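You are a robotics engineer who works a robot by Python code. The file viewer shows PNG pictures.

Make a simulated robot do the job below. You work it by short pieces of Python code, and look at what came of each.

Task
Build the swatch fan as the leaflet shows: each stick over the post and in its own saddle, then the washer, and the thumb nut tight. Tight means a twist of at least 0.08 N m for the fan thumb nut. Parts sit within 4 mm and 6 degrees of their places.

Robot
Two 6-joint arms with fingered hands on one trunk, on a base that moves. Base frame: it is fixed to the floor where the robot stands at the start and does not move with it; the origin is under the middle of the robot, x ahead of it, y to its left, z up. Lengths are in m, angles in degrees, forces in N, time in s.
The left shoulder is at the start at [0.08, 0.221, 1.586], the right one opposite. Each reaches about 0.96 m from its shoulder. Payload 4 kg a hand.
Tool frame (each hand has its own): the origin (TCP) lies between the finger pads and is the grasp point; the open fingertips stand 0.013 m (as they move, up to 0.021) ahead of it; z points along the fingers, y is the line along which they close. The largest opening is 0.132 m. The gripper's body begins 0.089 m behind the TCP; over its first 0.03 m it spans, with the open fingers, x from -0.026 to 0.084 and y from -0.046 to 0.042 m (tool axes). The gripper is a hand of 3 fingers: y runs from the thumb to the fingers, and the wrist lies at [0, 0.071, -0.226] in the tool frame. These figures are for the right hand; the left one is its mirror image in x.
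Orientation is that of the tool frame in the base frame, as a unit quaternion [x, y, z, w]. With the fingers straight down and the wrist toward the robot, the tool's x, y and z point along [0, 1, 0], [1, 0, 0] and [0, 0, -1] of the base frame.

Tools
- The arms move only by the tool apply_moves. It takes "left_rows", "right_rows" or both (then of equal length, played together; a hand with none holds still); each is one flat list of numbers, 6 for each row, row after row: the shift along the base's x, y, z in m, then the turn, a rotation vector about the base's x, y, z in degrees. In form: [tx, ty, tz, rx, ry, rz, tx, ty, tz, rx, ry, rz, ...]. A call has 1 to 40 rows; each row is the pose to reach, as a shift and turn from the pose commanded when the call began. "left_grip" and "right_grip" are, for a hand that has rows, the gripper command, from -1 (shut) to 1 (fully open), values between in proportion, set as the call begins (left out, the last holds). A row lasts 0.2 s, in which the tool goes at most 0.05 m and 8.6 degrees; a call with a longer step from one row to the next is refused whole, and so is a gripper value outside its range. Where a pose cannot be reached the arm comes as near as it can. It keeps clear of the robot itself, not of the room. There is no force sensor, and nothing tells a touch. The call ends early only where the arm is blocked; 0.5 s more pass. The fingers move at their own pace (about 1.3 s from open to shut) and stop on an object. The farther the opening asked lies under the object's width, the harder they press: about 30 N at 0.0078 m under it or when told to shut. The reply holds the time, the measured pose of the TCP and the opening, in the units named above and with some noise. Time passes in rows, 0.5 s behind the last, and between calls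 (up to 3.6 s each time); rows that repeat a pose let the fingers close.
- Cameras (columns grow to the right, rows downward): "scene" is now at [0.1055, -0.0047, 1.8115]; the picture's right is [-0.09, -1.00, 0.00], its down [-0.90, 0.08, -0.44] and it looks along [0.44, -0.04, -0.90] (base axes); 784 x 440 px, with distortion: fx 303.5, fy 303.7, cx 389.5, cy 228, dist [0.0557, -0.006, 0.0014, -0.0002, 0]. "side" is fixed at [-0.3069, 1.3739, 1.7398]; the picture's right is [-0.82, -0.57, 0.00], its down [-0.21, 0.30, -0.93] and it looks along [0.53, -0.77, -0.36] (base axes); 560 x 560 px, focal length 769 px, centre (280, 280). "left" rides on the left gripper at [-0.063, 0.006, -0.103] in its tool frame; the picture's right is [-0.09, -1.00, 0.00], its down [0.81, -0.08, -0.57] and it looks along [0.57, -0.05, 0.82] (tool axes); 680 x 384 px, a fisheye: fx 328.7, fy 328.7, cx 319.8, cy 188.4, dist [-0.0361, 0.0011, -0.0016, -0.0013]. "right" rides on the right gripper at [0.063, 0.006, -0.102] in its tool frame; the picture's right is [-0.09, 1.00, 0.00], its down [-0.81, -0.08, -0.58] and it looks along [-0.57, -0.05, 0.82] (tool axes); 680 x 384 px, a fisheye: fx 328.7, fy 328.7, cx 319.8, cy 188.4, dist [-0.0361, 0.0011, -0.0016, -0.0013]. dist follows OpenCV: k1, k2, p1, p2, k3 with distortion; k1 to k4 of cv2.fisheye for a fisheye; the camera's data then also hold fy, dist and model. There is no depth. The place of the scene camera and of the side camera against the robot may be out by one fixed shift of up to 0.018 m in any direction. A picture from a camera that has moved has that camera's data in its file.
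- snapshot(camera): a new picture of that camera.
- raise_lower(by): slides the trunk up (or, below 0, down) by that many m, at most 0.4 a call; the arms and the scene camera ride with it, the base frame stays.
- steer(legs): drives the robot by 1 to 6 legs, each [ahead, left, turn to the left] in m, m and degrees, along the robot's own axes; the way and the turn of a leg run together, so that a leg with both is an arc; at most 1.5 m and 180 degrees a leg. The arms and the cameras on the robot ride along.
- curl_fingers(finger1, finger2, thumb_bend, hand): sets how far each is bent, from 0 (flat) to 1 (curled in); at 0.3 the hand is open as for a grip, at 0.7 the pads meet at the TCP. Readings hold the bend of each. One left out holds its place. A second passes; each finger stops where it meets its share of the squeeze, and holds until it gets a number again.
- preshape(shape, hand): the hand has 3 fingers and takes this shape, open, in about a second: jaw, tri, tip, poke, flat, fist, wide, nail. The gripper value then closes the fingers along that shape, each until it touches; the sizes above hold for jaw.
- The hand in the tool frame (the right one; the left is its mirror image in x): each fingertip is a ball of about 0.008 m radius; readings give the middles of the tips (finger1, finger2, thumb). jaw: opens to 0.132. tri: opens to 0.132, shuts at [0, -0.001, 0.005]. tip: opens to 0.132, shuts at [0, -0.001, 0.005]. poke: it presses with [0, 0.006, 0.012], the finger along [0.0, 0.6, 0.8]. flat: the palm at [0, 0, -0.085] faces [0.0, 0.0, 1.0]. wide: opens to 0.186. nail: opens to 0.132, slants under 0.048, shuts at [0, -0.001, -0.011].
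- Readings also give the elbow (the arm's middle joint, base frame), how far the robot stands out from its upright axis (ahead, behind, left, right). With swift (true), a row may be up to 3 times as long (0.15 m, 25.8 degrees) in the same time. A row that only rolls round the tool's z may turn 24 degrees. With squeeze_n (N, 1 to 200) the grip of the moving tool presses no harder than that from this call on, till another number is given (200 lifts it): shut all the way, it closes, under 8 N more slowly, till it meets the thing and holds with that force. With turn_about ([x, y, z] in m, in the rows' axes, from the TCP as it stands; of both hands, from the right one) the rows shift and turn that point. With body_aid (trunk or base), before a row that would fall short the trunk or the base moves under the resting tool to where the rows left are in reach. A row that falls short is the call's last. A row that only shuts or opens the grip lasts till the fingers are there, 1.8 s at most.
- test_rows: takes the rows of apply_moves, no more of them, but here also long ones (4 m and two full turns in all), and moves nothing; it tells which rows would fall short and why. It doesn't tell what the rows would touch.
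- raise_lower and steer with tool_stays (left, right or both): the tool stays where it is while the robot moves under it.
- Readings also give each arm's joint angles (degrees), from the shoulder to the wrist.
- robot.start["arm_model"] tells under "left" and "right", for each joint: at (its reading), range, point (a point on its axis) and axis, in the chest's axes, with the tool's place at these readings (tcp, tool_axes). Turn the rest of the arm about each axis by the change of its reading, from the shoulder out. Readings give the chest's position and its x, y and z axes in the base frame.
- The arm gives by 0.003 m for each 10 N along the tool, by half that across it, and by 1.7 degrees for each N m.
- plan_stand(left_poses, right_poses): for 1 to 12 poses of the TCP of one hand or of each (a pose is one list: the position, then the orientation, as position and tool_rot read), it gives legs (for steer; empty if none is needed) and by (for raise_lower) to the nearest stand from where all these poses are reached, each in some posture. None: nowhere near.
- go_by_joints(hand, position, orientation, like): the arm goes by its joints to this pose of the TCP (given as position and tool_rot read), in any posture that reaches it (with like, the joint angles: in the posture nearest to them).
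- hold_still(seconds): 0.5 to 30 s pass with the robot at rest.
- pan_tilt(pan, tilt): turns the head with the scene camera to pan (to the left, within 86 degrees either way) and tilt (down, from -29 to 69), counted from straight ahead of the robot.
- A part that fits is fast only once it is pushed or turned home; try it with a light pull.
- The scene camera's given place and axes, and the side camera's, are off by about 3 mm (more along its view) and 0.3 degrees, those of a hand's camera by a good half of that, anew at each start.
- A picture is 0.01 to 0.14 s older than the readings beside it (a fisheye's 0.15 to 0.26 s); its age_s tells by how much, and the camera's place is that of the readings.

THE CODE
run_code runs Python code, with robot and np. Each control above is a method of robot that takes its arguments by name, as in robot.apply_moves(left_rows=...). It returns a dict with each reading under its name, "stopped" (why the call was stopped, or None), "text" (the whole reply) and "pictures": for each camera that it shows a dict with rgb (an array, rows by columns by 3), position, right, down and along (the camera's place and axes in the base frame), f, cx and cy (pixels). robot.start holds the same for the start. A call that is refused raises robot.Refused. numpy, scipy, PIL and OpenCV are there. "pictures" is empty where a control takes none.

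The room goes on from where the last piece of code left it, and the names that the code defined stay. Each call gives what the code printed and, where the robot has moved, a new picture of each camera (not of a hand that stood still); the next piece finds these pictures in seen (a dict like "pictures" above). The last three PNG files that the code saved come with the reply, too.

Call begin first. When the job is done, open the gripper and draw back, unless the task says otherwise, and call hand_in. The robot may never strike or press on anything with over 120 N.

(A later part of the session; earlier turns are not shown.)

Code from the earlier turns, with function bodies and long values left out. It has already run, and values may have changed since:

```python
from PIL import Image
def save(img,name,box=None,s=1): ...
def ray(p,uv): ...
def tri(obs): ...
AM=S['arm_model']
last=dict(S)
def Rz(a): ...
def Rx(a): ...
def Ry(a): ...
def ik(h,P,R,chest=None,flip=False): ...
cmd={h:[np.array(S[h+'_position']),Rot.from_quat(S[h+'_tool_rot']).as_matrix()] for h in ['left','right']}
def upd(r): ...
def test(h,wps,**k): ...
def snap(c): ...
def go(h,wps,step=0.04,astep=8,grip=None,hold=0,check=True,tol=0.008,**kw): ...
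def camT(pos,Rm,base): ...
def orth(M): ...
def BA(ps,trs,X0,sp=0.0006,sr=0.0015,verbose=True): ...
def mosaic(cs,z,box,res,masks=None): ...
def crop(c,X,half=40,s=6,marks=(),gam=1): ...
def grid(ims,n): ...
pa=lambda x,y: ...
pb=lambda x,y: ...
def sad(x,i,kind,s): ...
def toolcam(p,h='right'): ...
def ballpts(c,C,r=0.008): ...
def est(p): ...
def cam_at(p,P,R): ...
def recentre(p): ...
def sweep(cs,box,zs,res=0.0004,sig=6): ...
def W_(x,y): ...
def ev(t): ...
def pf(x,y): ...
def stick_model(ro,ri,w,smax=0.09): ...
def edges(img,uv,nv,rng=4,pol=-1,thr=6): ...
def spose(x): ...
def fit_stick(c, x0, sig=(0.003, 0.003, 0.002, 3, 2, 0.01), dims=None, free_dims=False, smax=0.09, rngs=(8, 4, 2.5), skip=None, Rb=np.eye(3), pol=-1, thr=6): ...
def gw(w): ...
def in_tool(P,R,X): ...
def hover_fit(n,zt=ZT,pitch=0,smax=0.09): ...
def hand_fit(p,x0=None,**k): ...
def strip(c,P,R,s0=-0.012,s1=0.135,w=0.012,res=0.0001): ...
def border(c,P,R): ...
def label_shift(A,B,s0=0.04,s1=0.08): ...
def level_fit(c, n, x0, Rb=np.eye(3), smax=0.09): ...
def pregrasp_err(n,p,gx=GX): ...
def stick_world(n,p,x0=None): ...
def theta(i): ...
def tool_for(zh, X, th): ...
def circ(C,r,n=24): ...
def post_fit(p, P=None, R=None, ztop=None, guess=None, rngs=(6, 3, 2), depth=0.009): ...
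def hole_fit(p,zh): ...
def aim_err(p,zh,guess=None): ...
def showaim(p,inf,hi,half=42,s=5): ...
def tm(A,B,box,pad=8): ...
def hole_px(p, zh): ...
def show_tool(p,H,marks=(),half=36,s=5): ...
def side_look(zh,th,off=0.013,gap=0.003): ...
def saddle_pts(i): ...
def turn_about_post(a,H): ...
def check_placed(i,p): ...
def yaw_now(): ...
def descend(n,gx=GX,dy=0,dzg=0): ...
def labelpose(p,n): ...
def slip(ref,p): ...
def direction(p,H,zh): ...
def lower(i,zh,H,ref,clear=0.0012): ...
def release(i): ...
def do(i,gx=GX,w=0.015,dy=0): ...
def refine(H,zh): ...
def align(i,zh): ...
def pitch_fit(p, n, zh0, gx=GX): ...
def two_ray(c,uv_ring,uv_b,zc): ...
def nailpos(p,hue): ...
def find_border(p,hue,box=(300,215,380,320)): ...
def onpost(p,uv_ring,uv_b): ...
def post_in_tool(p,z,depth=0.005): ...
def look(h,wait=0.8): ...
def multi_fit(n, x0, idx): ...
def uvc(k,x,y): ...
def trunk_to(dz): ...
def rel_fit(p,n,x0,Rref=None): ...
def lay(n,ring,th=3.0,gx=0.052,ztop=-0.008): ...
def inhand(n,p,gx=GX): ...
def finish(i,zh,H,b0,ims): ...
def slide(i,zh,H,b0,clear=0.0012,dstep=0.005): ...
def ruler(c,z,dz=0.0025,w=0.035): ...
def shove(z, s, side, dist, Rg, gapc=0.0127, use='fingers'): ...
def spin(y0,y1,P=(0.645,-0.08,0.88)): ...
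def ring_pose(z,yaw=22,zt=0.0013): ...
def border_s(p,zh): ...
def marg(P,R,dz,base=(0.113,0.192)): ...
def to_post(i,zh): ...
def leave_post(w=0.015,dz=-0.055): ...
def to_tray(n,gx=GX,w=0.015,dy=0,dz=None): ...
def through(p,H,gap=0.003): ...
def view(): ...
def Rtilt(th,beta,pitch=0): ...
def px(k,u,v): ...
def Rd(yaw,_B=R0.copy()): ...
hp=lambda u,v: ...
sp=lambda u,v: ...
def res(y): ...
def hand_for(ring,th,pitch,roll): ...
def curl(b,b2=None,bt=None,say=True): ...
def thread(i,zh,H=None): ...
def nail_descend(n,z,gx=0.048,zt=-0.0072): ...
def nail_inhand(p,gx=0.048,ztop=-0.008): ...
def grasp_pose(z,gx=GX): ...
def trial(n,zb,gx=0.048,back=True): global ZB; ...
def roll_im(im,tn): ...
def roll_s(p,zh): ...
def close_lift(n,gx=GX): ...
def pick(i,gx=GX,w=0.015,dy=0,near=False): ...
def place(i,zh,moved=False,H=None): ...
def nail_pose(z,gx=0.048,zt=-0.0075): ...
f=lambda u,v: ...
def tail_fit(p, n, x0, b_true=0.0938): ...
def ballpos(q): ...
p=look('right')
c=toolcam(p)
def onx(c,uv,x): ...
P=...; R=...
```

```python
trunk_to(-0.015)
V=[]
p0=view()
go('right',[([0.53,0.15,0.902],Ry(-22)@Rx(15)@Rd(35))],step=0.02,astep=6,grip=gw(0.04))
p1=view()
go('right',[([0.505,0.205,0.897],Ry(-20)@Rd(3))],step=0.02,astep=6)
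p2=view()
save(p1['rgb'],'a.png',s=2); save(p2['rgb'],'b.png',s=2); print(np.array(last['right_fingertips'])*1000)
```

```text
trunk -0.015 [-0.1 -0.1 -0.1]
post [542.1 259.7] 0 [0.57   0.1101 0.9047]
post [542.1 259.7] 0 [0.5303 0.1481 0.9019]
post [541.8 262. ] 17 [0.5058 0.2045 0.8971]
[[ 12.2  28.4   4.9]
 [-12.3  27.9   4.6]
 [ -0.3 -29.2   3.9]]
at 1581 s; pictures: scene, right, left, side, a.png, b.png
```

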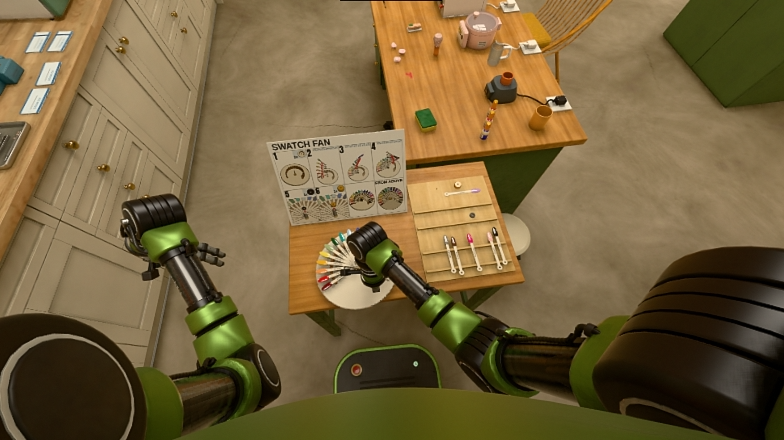

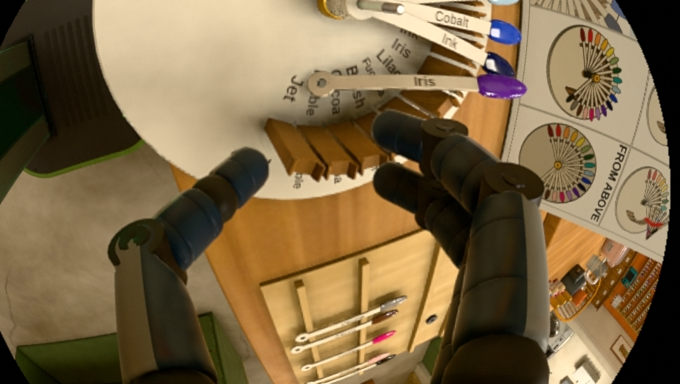

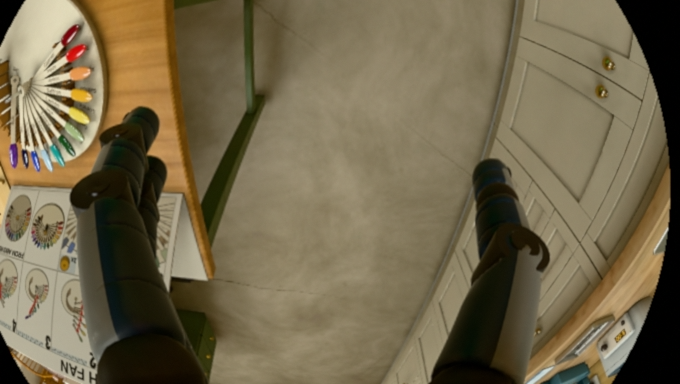

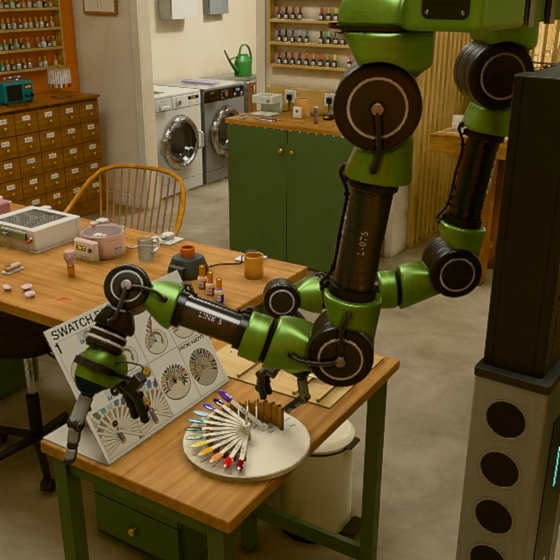

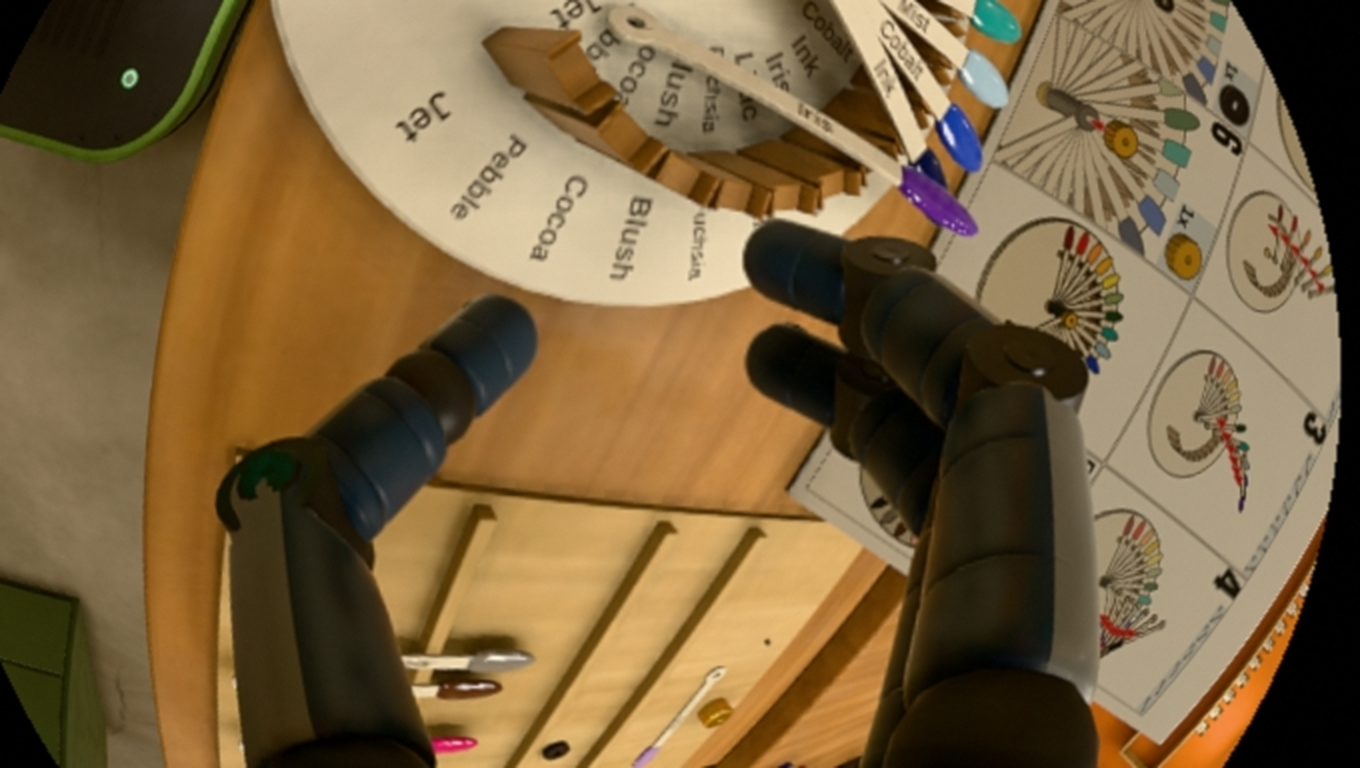

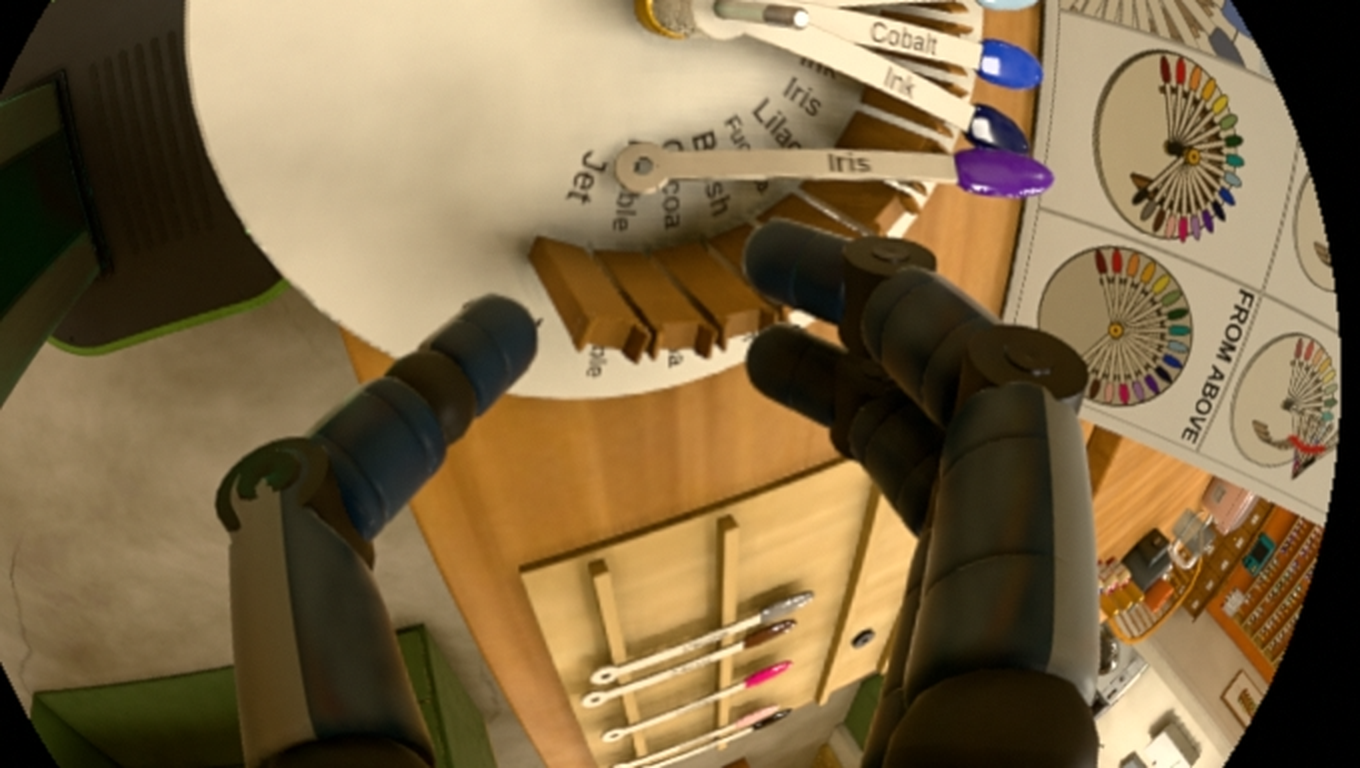

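```python
c1,c2=V[1],V[2]
for nm,a,b in (('hole',(635,22),(643,166)),('border',(903,180),(955,168)),('tip',(975,228),(1053,178)),('label',(815,118),(850,163))):
    X,r=tri([(c1,np.array(a)/2),(c2,np.array(b)/2)]); print(nm,(X*1000).round(1),r)
ims=[]
for c in (c1,c2):
    z,inf=fit_stick(c,[0.525,0.212,0.8235,3,-22,-10],sig=(.004,.004,.001,4,3,20),pol=0,smax=0.09); print((z[:3]*1000).round(1),z[3:6].round(1),inf['n'],inf['rms'])
    ims.append(crop(c,[0.565,0.214,0.84],110,4,[(inf['X'],(0,0,255))])[0])
save(np.hstack(ims),'a.png')
```

```text
hole [533.5 213.6 823.8] [array([0.4, 0.3]), array([-0.5, -0.1])]
border [622.8 216.7 861.5] [array([-0.8, -0.6]), array([1. , 0.3])]
tip [653.1 218.6 877.6] [array([0.9, 0.7]), array([-1.1, -0.4])]
label [588.9 216.2 848.8] [array([0.4, 0.3]), array([-0.5, -0.1])]
[524.1 212.  823.4] [  3.  -21.3 -28.9] [7, 2, 76] 0.19
[522.9 213.9 823.6] [  2.9 -24.2 -33.5] [11, 12, 73] 0.29
at 1581 s; pictures: a.png
```

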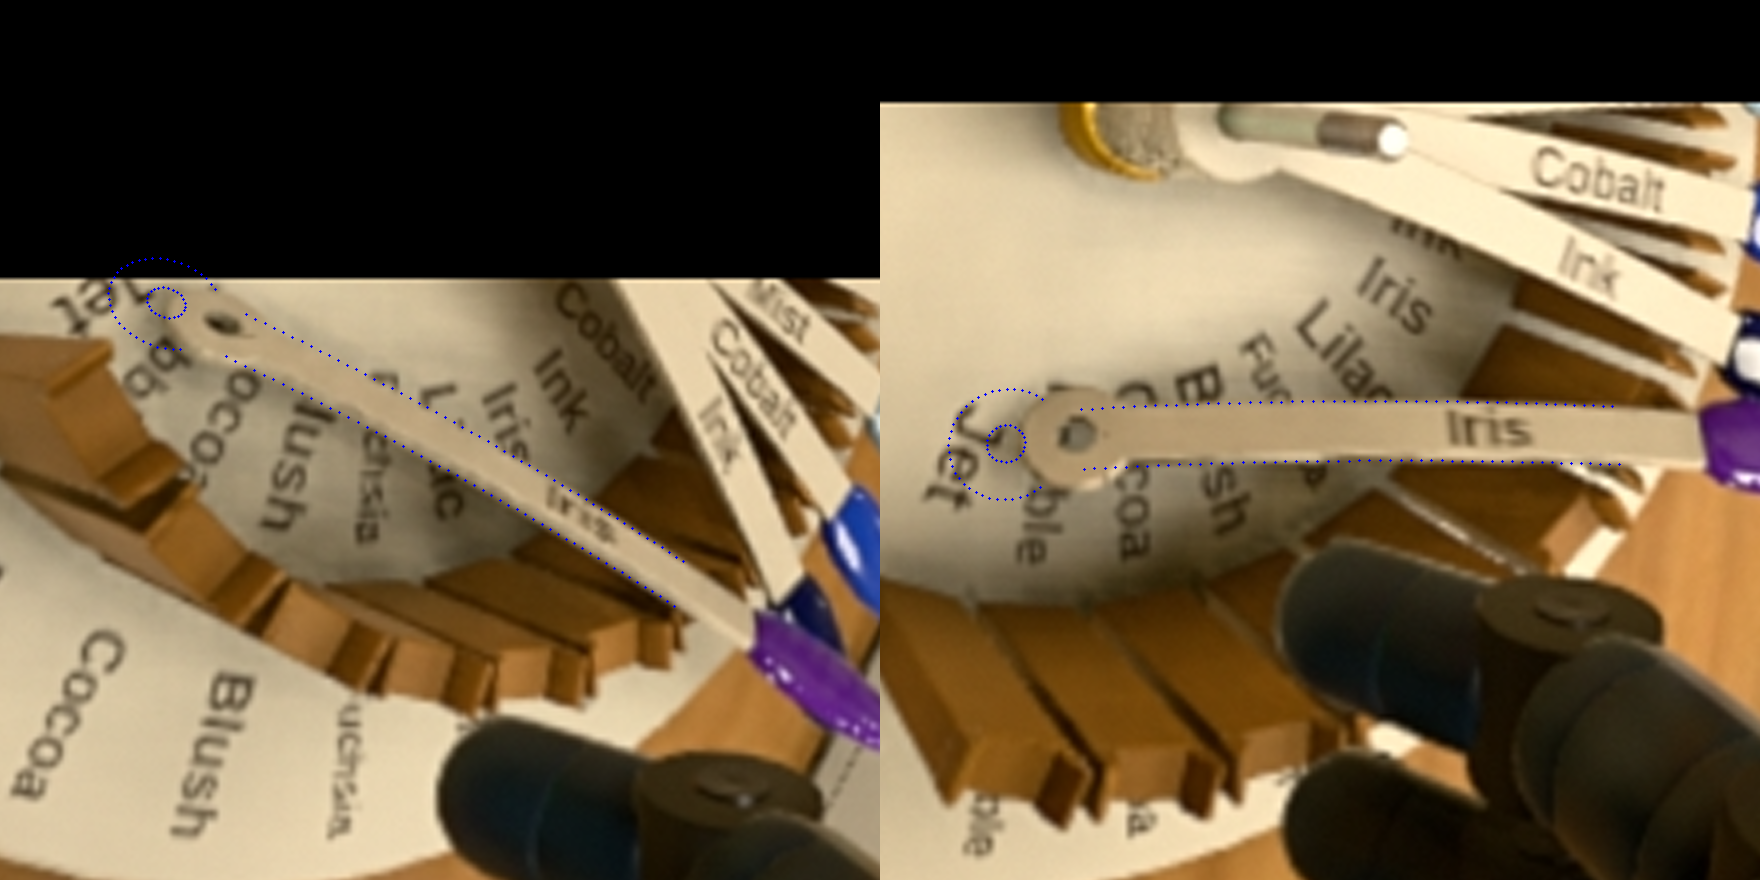

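```python
def fork_pose(F,yaw,z):
    R=Rd(yaw); t=np.array(last['right_fingertips'])[:2].mean(0); return np.r_[F,z]-R@t,R
Pf,Rf=fork_pose([0.547,0.2150],2.3,0.8272)
print(marg(Pf,Rf,-0.015),marg(Pf+[0,0,0.03],Rf,-0.015),marg(Pf,Rf,-0.03))
go('right',[(Pf+[-0.008,0.001,0.05],Ry(-8)@Rf),(Pf+[-0.004,0.001,0.025],Rf)],step=0.008,astep=4)
p3=view(); c=V[-1]
z,inf=fit_stick(c,[0.5335,0.2136,0.8238,2.3,-23,-28],sig=(.004,.004,.0005,3,1,10),pol=0,smax=0.09); print((z[:3]*1000).round(1),z[3:6].round(1),inf['n'],inf['rms'])
im=crop(c,[0.545,0.214,0.835],130,4,[(inf['X'],(0,0,255)),(np.vstack([saddle_pts(i) for i in range(11,18)]),(0,255,0))])[0]; save(im,'a.png')
```

```text
14.685319071541812 7.442556210601893 10.842902909177198
post [544.7 262. ] 27 [0.515  0.2145 0.8579]
[532.6 214.3 824.6] [  3.  -24.7 -32. ] [12, 13, 34] 0.39
at 1584 s; pictures: scene, right, side, a.png
```

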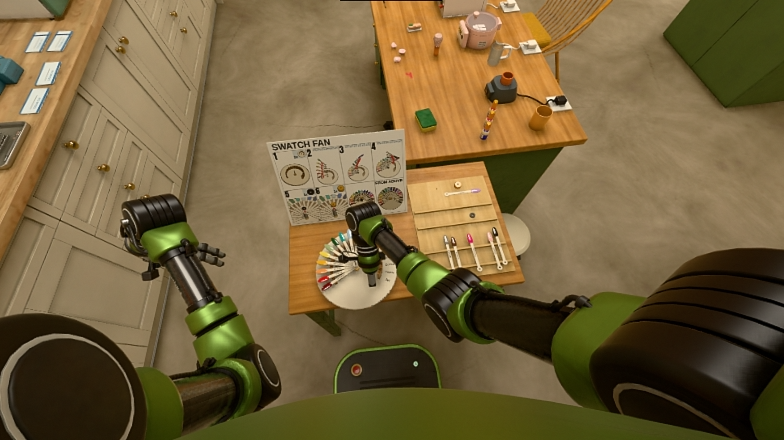

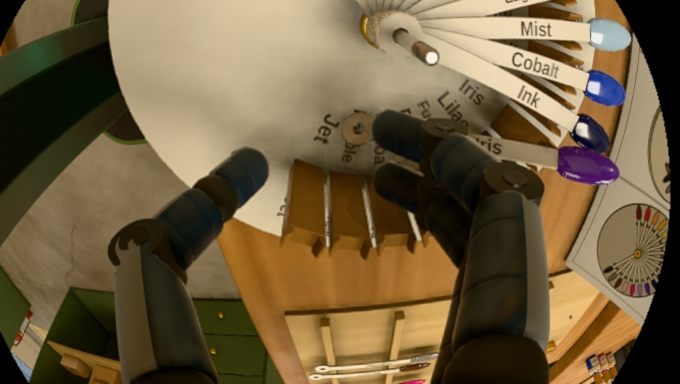

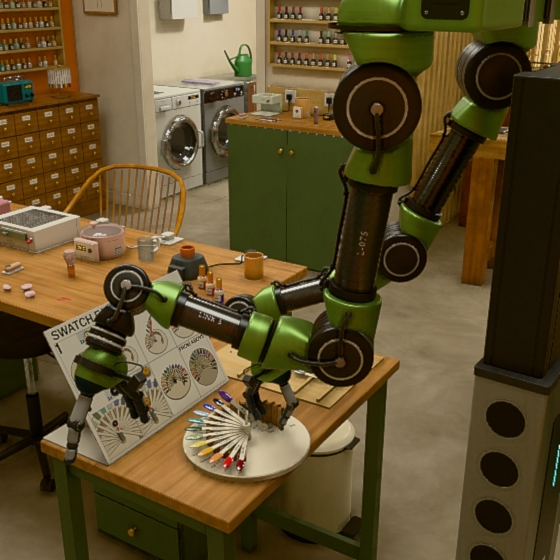

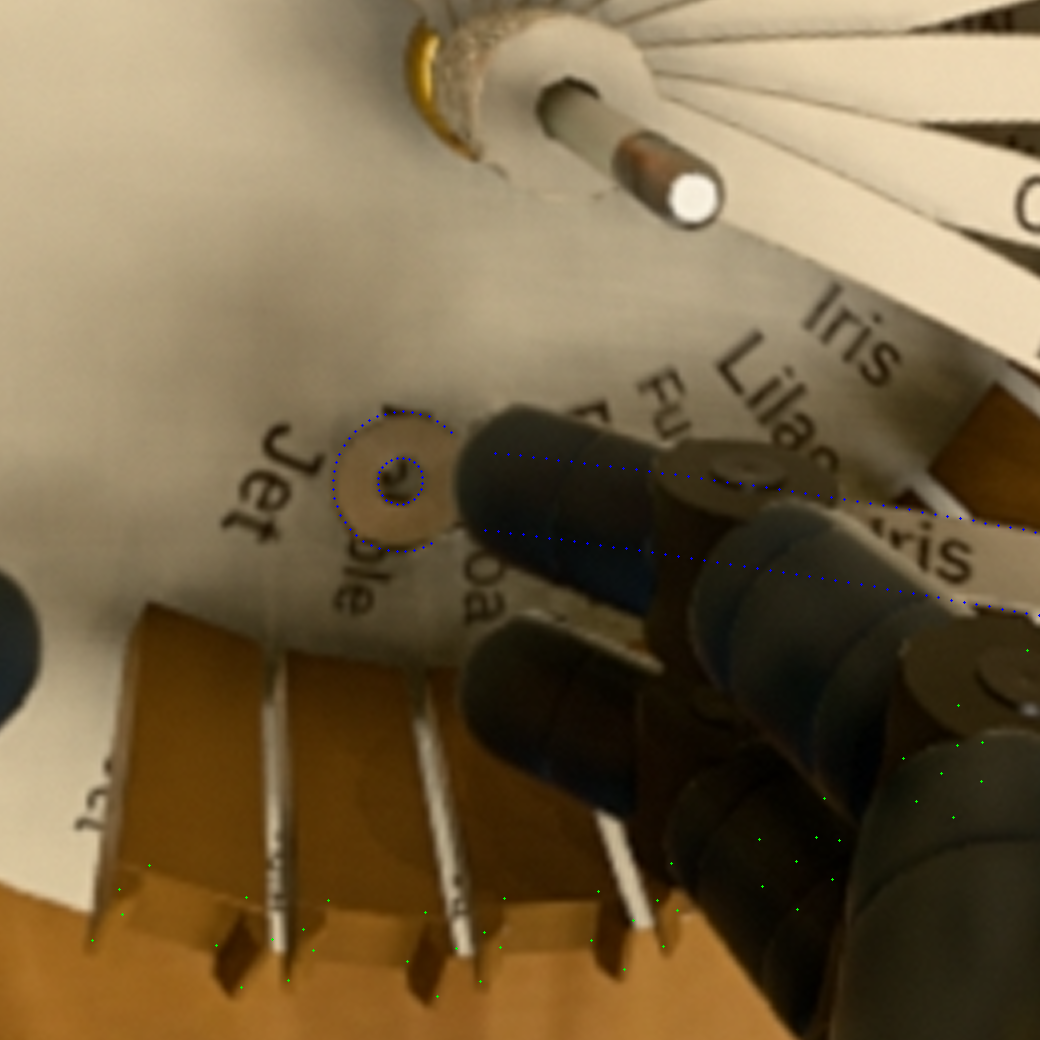

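```python
recentre(p3)
Pf,Rf=fork_pose([0.544,0.2150],2.5,0.8288)
go('right',[(Pf+[0,0,0.008],Rf),(Pf,Rf)],step=0.003)
q0=view(); ca=V[-1]
Pf,Rf=fork_pose([0.532,0.2155],2.0,0.828); go('right',[(Pf,Rf)],step=0.002)
q1=view(); cb=V[-1]
save(np.vstack([q['rgb'][20:260,220:660] for q in (q0,q1)]),'a.png',None,2.5)
```

```text
post [541.9 263.3] 10 [0.5157 0.2137 0.833 ]
post [542.5 262.7] 12 [0.5046 0.2144 0.8315]
at 1589 s; pictures: scene, right, side, a.png
```

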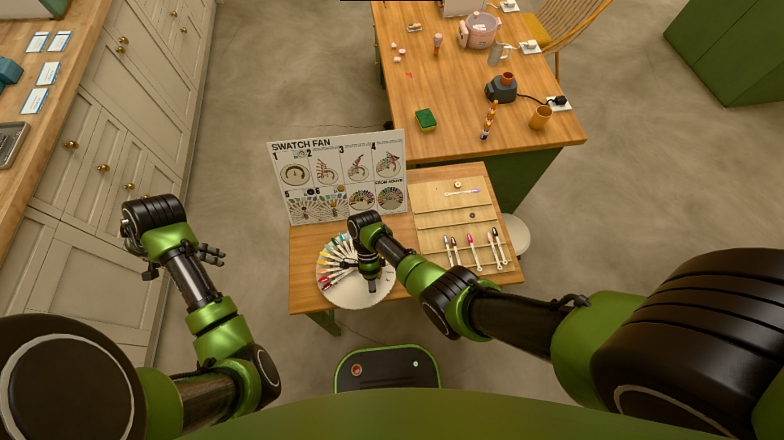

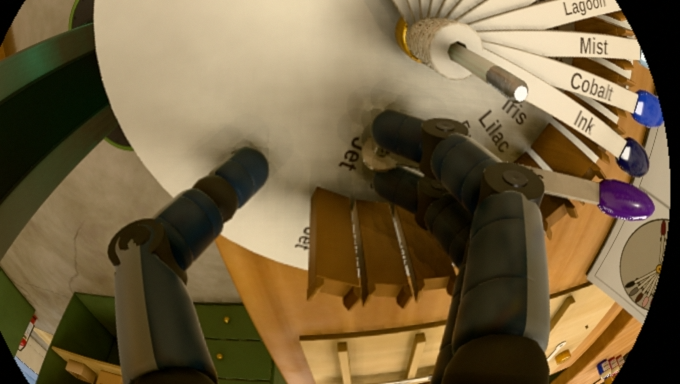

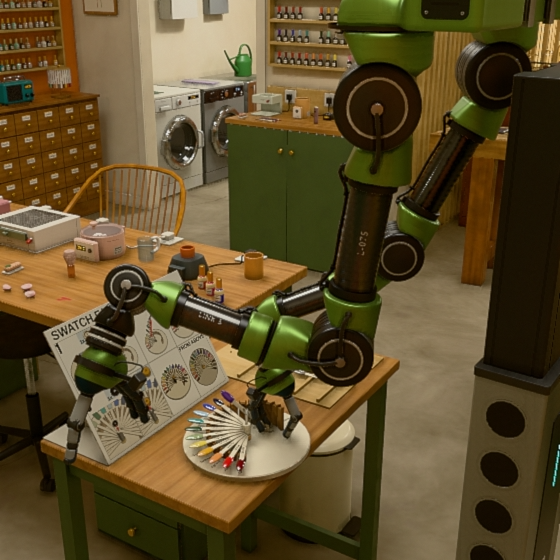

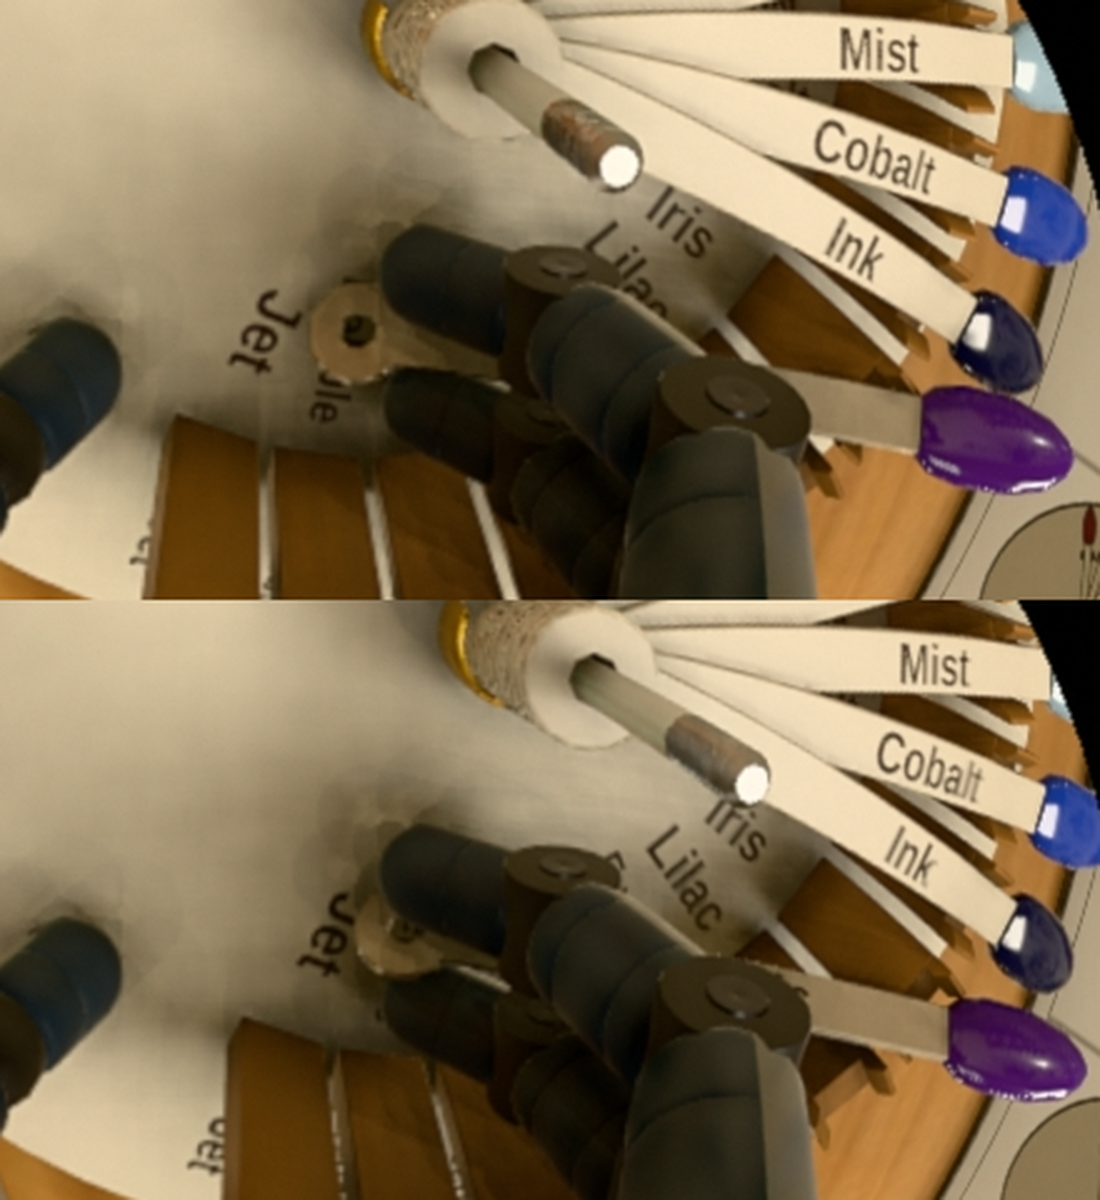

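```python
ims=[]
for c in (ca,cb):
    x0=[0.5324,0.2145,0.8246,2.5,-24,-30] if c is ca else [0.529,0.2155,0.8246,2.5,-24,-30]
    z,inf=fit_stick(c,x0,sig=(.002,.002,.0005,2,1.5,15),pol=0,smax=0.092,skip=(0.004,0.07),rngs=(4,3,2)); print((z[:3]*1000).round(1),z[3:6].round(1),inf['n'],inf['rms'])
    ims.append(crop(c,[0.535,0.215,0.826],45,9,[(inf['X'],(0,0,255))],gam=0.6)[0])
    ims.append(crop(c,[0.615,0.218,0.86],45,9,[(inf['X'],(0,0,255)),(np.vstack([saddle_pts(i) for i in (10,11,12)]),(0,255,0))],gam=0.7)[0])
save(grid(ims,2),'a.png',None,0.9)
sd=snap('side'); im,_=crop(sd,[0.56,0.22,0.84],half=45,s=11); Image.fromarray(im).save('b.png')
```

```text
[532.7 214.3 825.3] [  3.9 -26.4 -42.1] [13, 22, 27] 0.22
[529.2 215.7 824.9] [  1.9 -25.6 -62.7] [9, 14, 19] 0.26
at 1589 s; pictures: a.png, b.png
```

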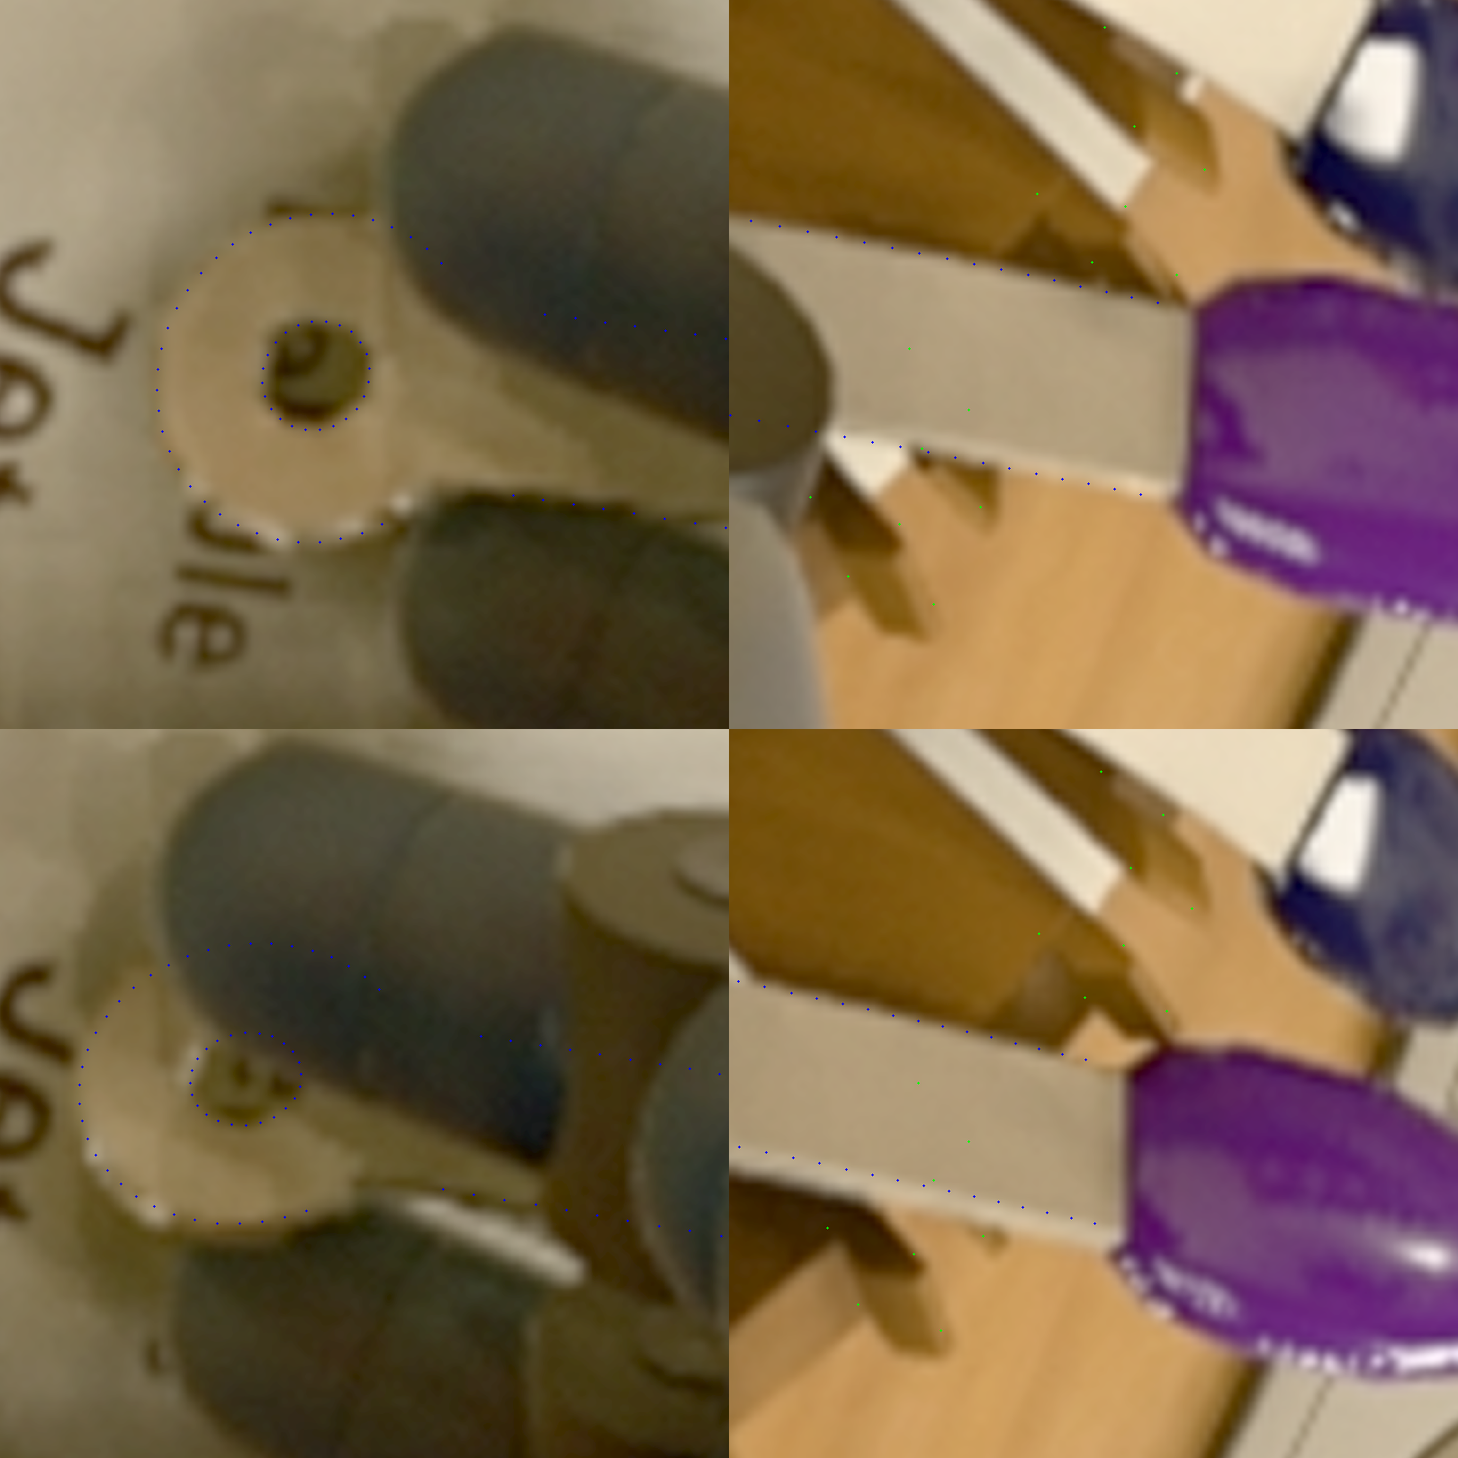

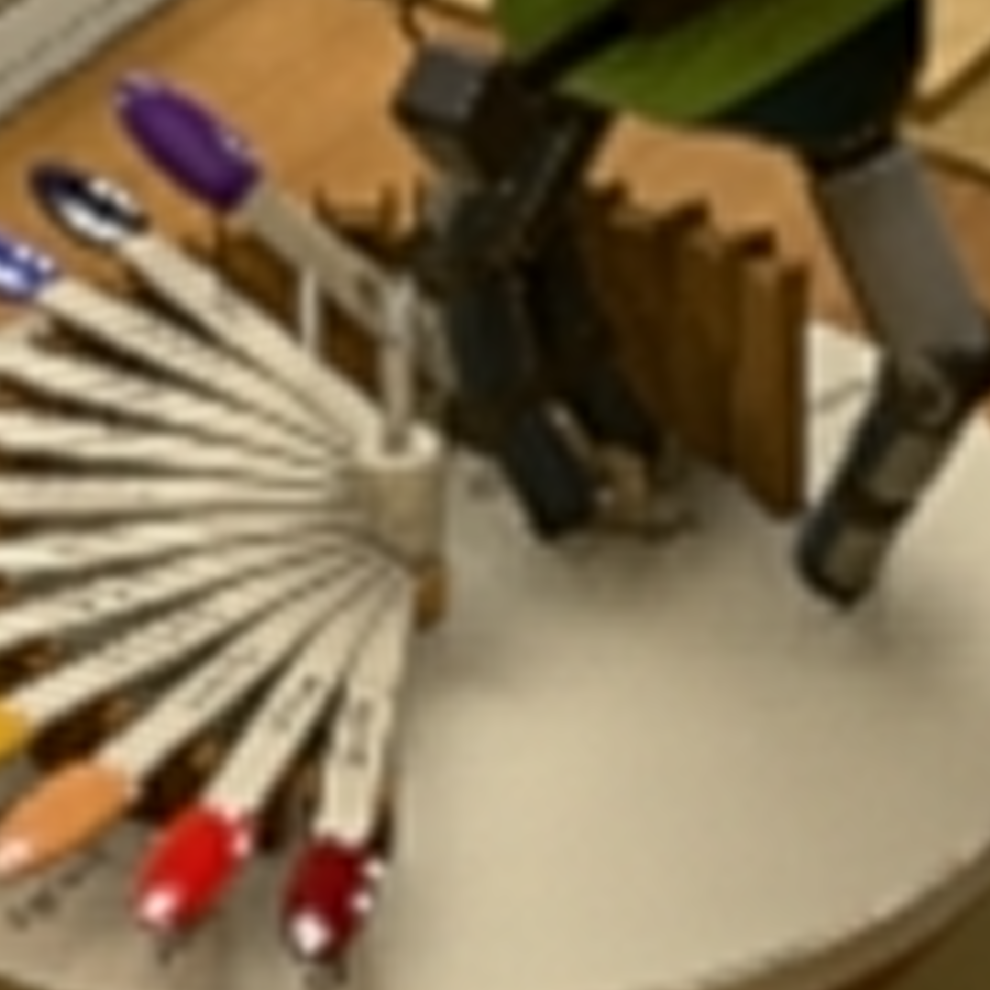

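```python
Pf,Rf=fork_pose([0.541,0.2150],2.5,0.8288); go('right',[(Pf,Rf)],step=0.002)
go('right',[(Pf+[0,-0.001,0.010],Rf),(Pf+[-0.004,0,0.03],Rf)],step=0.004)
q=view(); c=V[-1]
z,inf=fit_stick(c,[0.530,0.215,0.8246,2.5,-24,-40],sig=(.003,.003,.0005,2,1.5,20),pol=0,smax=0.092,skip=(0.008,0.06),rngs=(6,3,2)); print((z[:3]*1000).round(1),z[3:6].round(1),inf['n'],inf['rms'])
ims=[crop(c,[0.535,0.215,0.826],45,9,[(inf['X'],(0,0,255))],gam=0.6)[0],crop(c,[0.615,0.218,0.86],45,9,[(inf['X'],(0,0,255)),(np.vstack([saddle_pts(i) for i in (10,11,12)]),(0,255,0))],gam=0.7)[0]]
save(np.hstack(ims),'a.png',None,0.9)
```

```text
post [544.9 261.8] 27 [0.5089 0.214  0.8629]
[529.1 215.2 825.2] [  1.2 -24.8 -38.6] [13, 20, 35] 0.36
at 1594 s; pictures: scene, right, side, a.png
```

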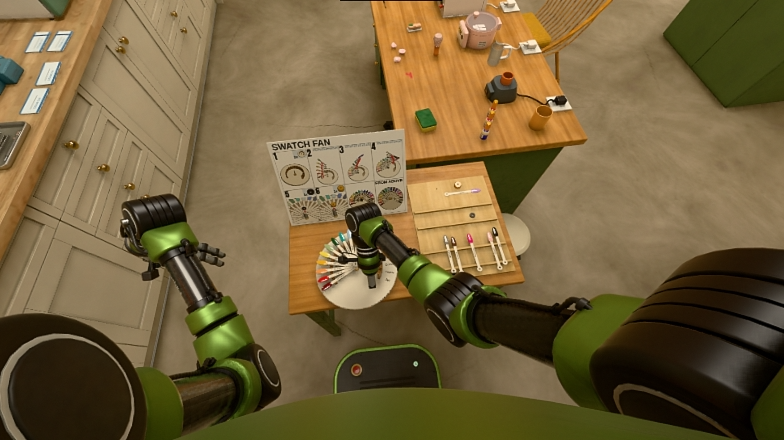

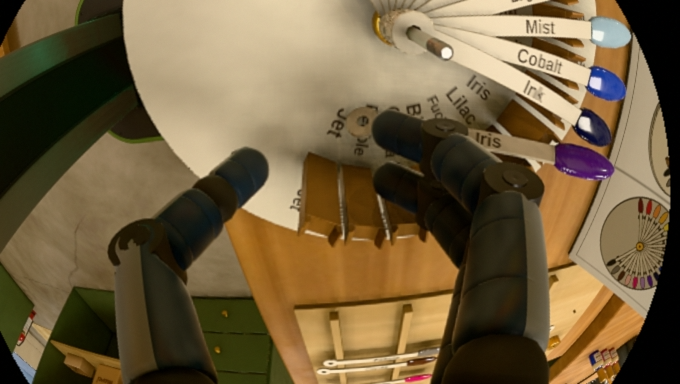

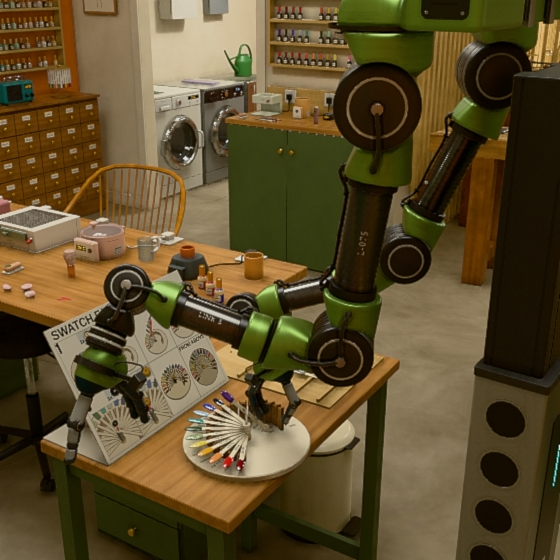

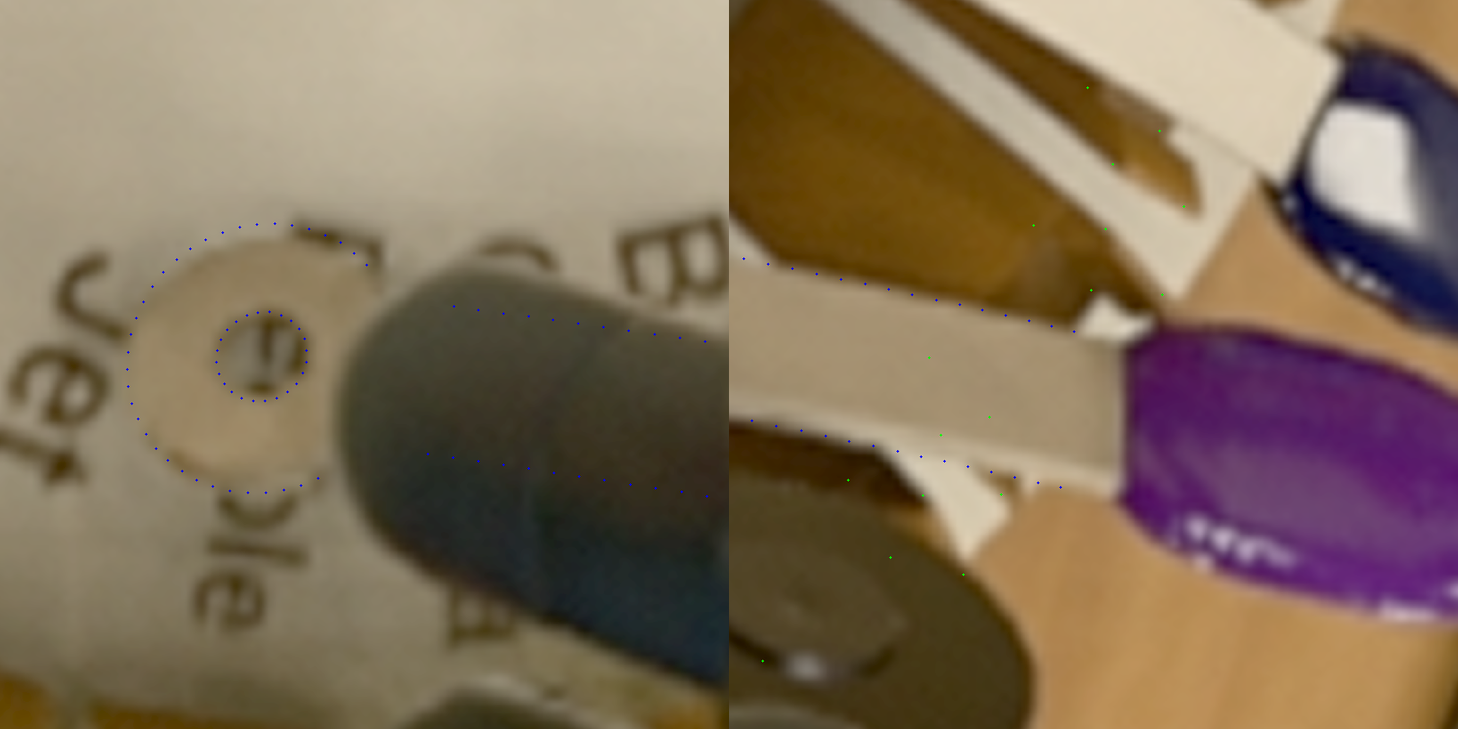

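```python
ims=[]
for sh in ('jaw','tri','nail'):
    upd(robot.preshape(shape=sh,hand='left'))
    go('left',[tuple(cmd['left'])],grip=gw(0.009),hold=7,check=False)
    pl=snap('left'); ims.append(pl['rgb'][60:384,150:520]); print(sh,(np.array(last['left_fingertips'])*1000).round(1).tolist(),last['left_bend'])
save(np.hstack(ims),'a.png',None,1.6)
upd(robot.preshape(shape='jaw',hand='left'))
```

```text
jaw [[-12.2, 12.4, 5.6], [12.4, 12.0, 5.0], [-0.4, -12.9, 4.1]] [0.68, 0.68, 0.68]
tri [[-11.8, 11.9, 4.9], [12.0, 11.5, 5.4], [0.1, -13.2, 4.0]] [0.67, 0.67, 0.67]
nail [[-12.1, 11.8, -11.5], [12.1, 11.9, -11.3], [-0.3, -13.3, -11.6]] [0.73, 0.73, 0.54]
at 1610 s; pictures: scene, side, a.png
```

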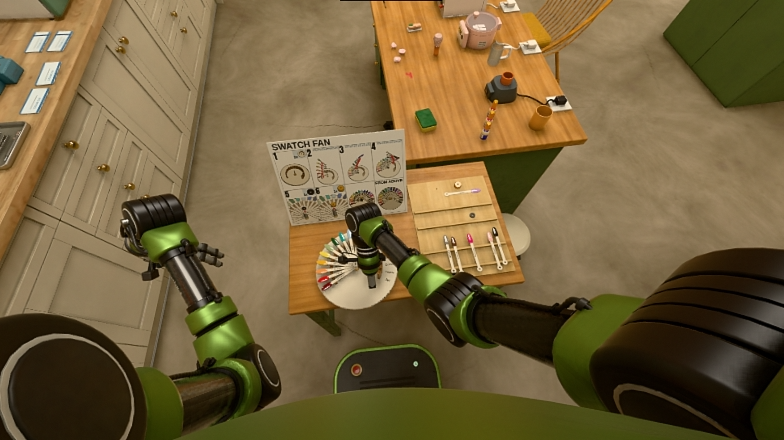

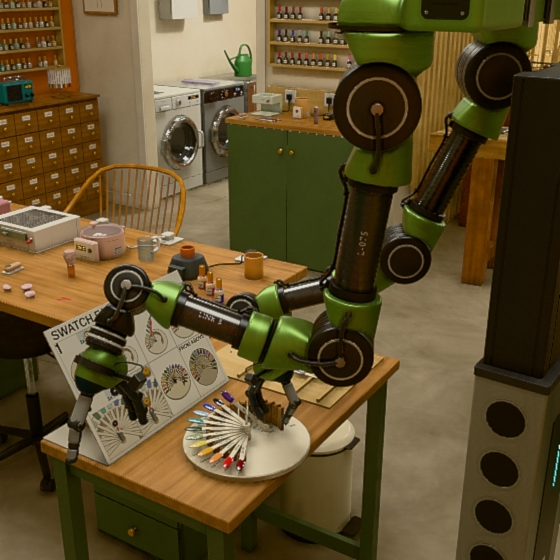

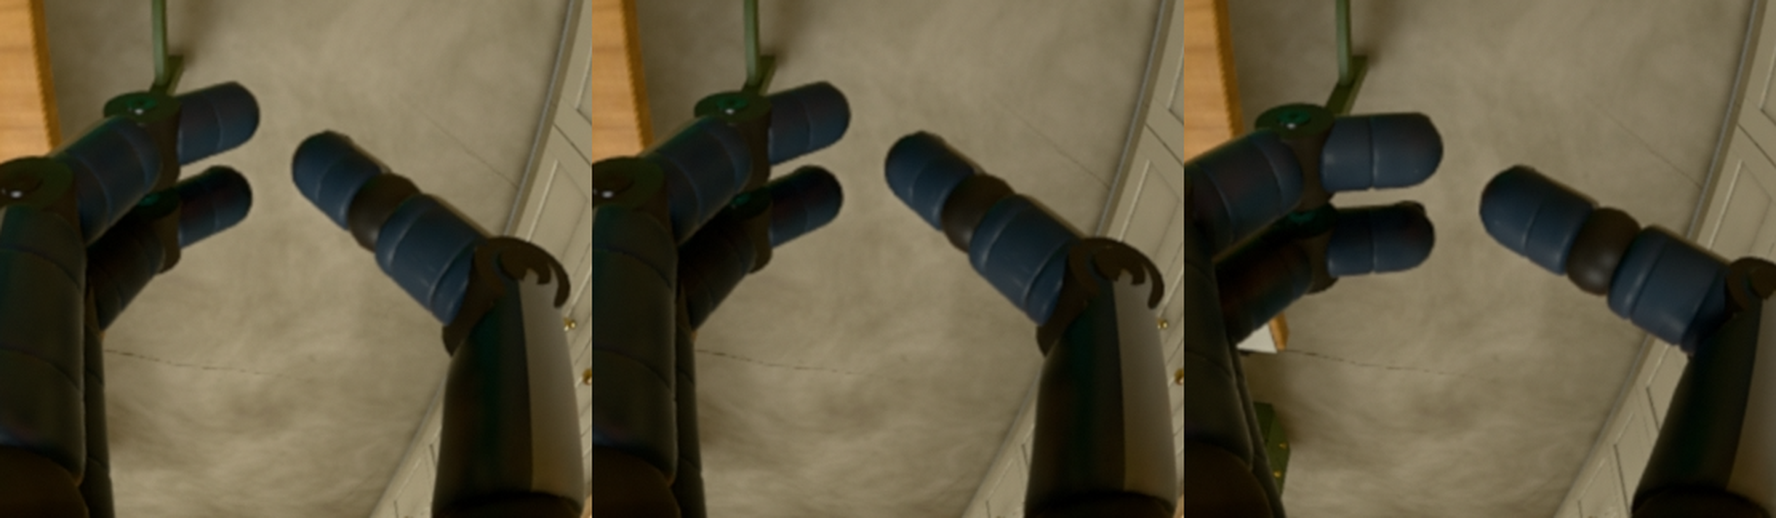

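```python
P,R=cmd['right']
for dz in (-0.015,-0.04,-0.06): print(dz,[round(float(marg(Pk,Rk,dz)),1) for Pk,Rk in (([0.665,0.215,0.90],Rd(45)),([0.665,0.215,0.884],Rd(45)),([0.625,0.213,0.872],Rd(45)),([0.625,0.213,0.872],Ry(-8)@Rd(45)))])
go('right',[(P+[0,0,0.02],Ry(-6)@R),([0.515,0.21,0.902],Ry(-12)@Rd(5))],step=0.01,astep=4)
go('right',[([0.58,0.205,0.905],Ry(-10)@Rd(25)),([0.665,0.21,0.903],Ry(-3)@Rd(45))],step=0.02,astep=5,grip=gw(0.006))
curl(0.72); curl(0.73)
V=[]; q=view(); save(q['rgb'],'a.png',None,2)
```

```text
-0.015 [-52.9, -53.8, -51.8, 19.1]
-0.04 [-51.4, -52.4, -50.2, 10.4]
-0.06 [-50.3, -51.2, 6.8, 5.4]
Traceback (most recent call last):
  File "code214", line 4, in <module>
    go('right',[([0.58,0.205,0.905],Ry(-10)@Rd(25)),([0.665,0.21,0.903],Ry(-3)@Rd(45))],step=0.02,astep=5,grip=gw(0.006))
    ~~^^^^^^^^^^^^^^^^^^^^^^^^^^^^^^^^^^^^^^^^^^^^^^^^^^^^^^^^^^^^^^^^^^^^^^^^^^^^^^^^^^^^^^^^^^^^^^^^^^^^^^^^^^^^^^^^^^^
  File "code20", line 9, in go
    if 'every row is in reach' not in t: raise Short(t)
                                         ^^^^^^^^^^^^^^
Short: right hand would fall short: row 10 (row 10: the arm is stretched; short by 0.013 m and 3.0 degrees; the last pose is in reach with the trunk moved by -0.05 m; with body_aid the robot looks for a place from which the rows are in reach)
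right fingertips at the last pose, as now bent (base frame): [[0.676, 0.238, 0.898], [0.693, 0.221, 0.899], [0.644, 0.189, 0.898]]
at 1611 s; pictures: scene, right, side
```

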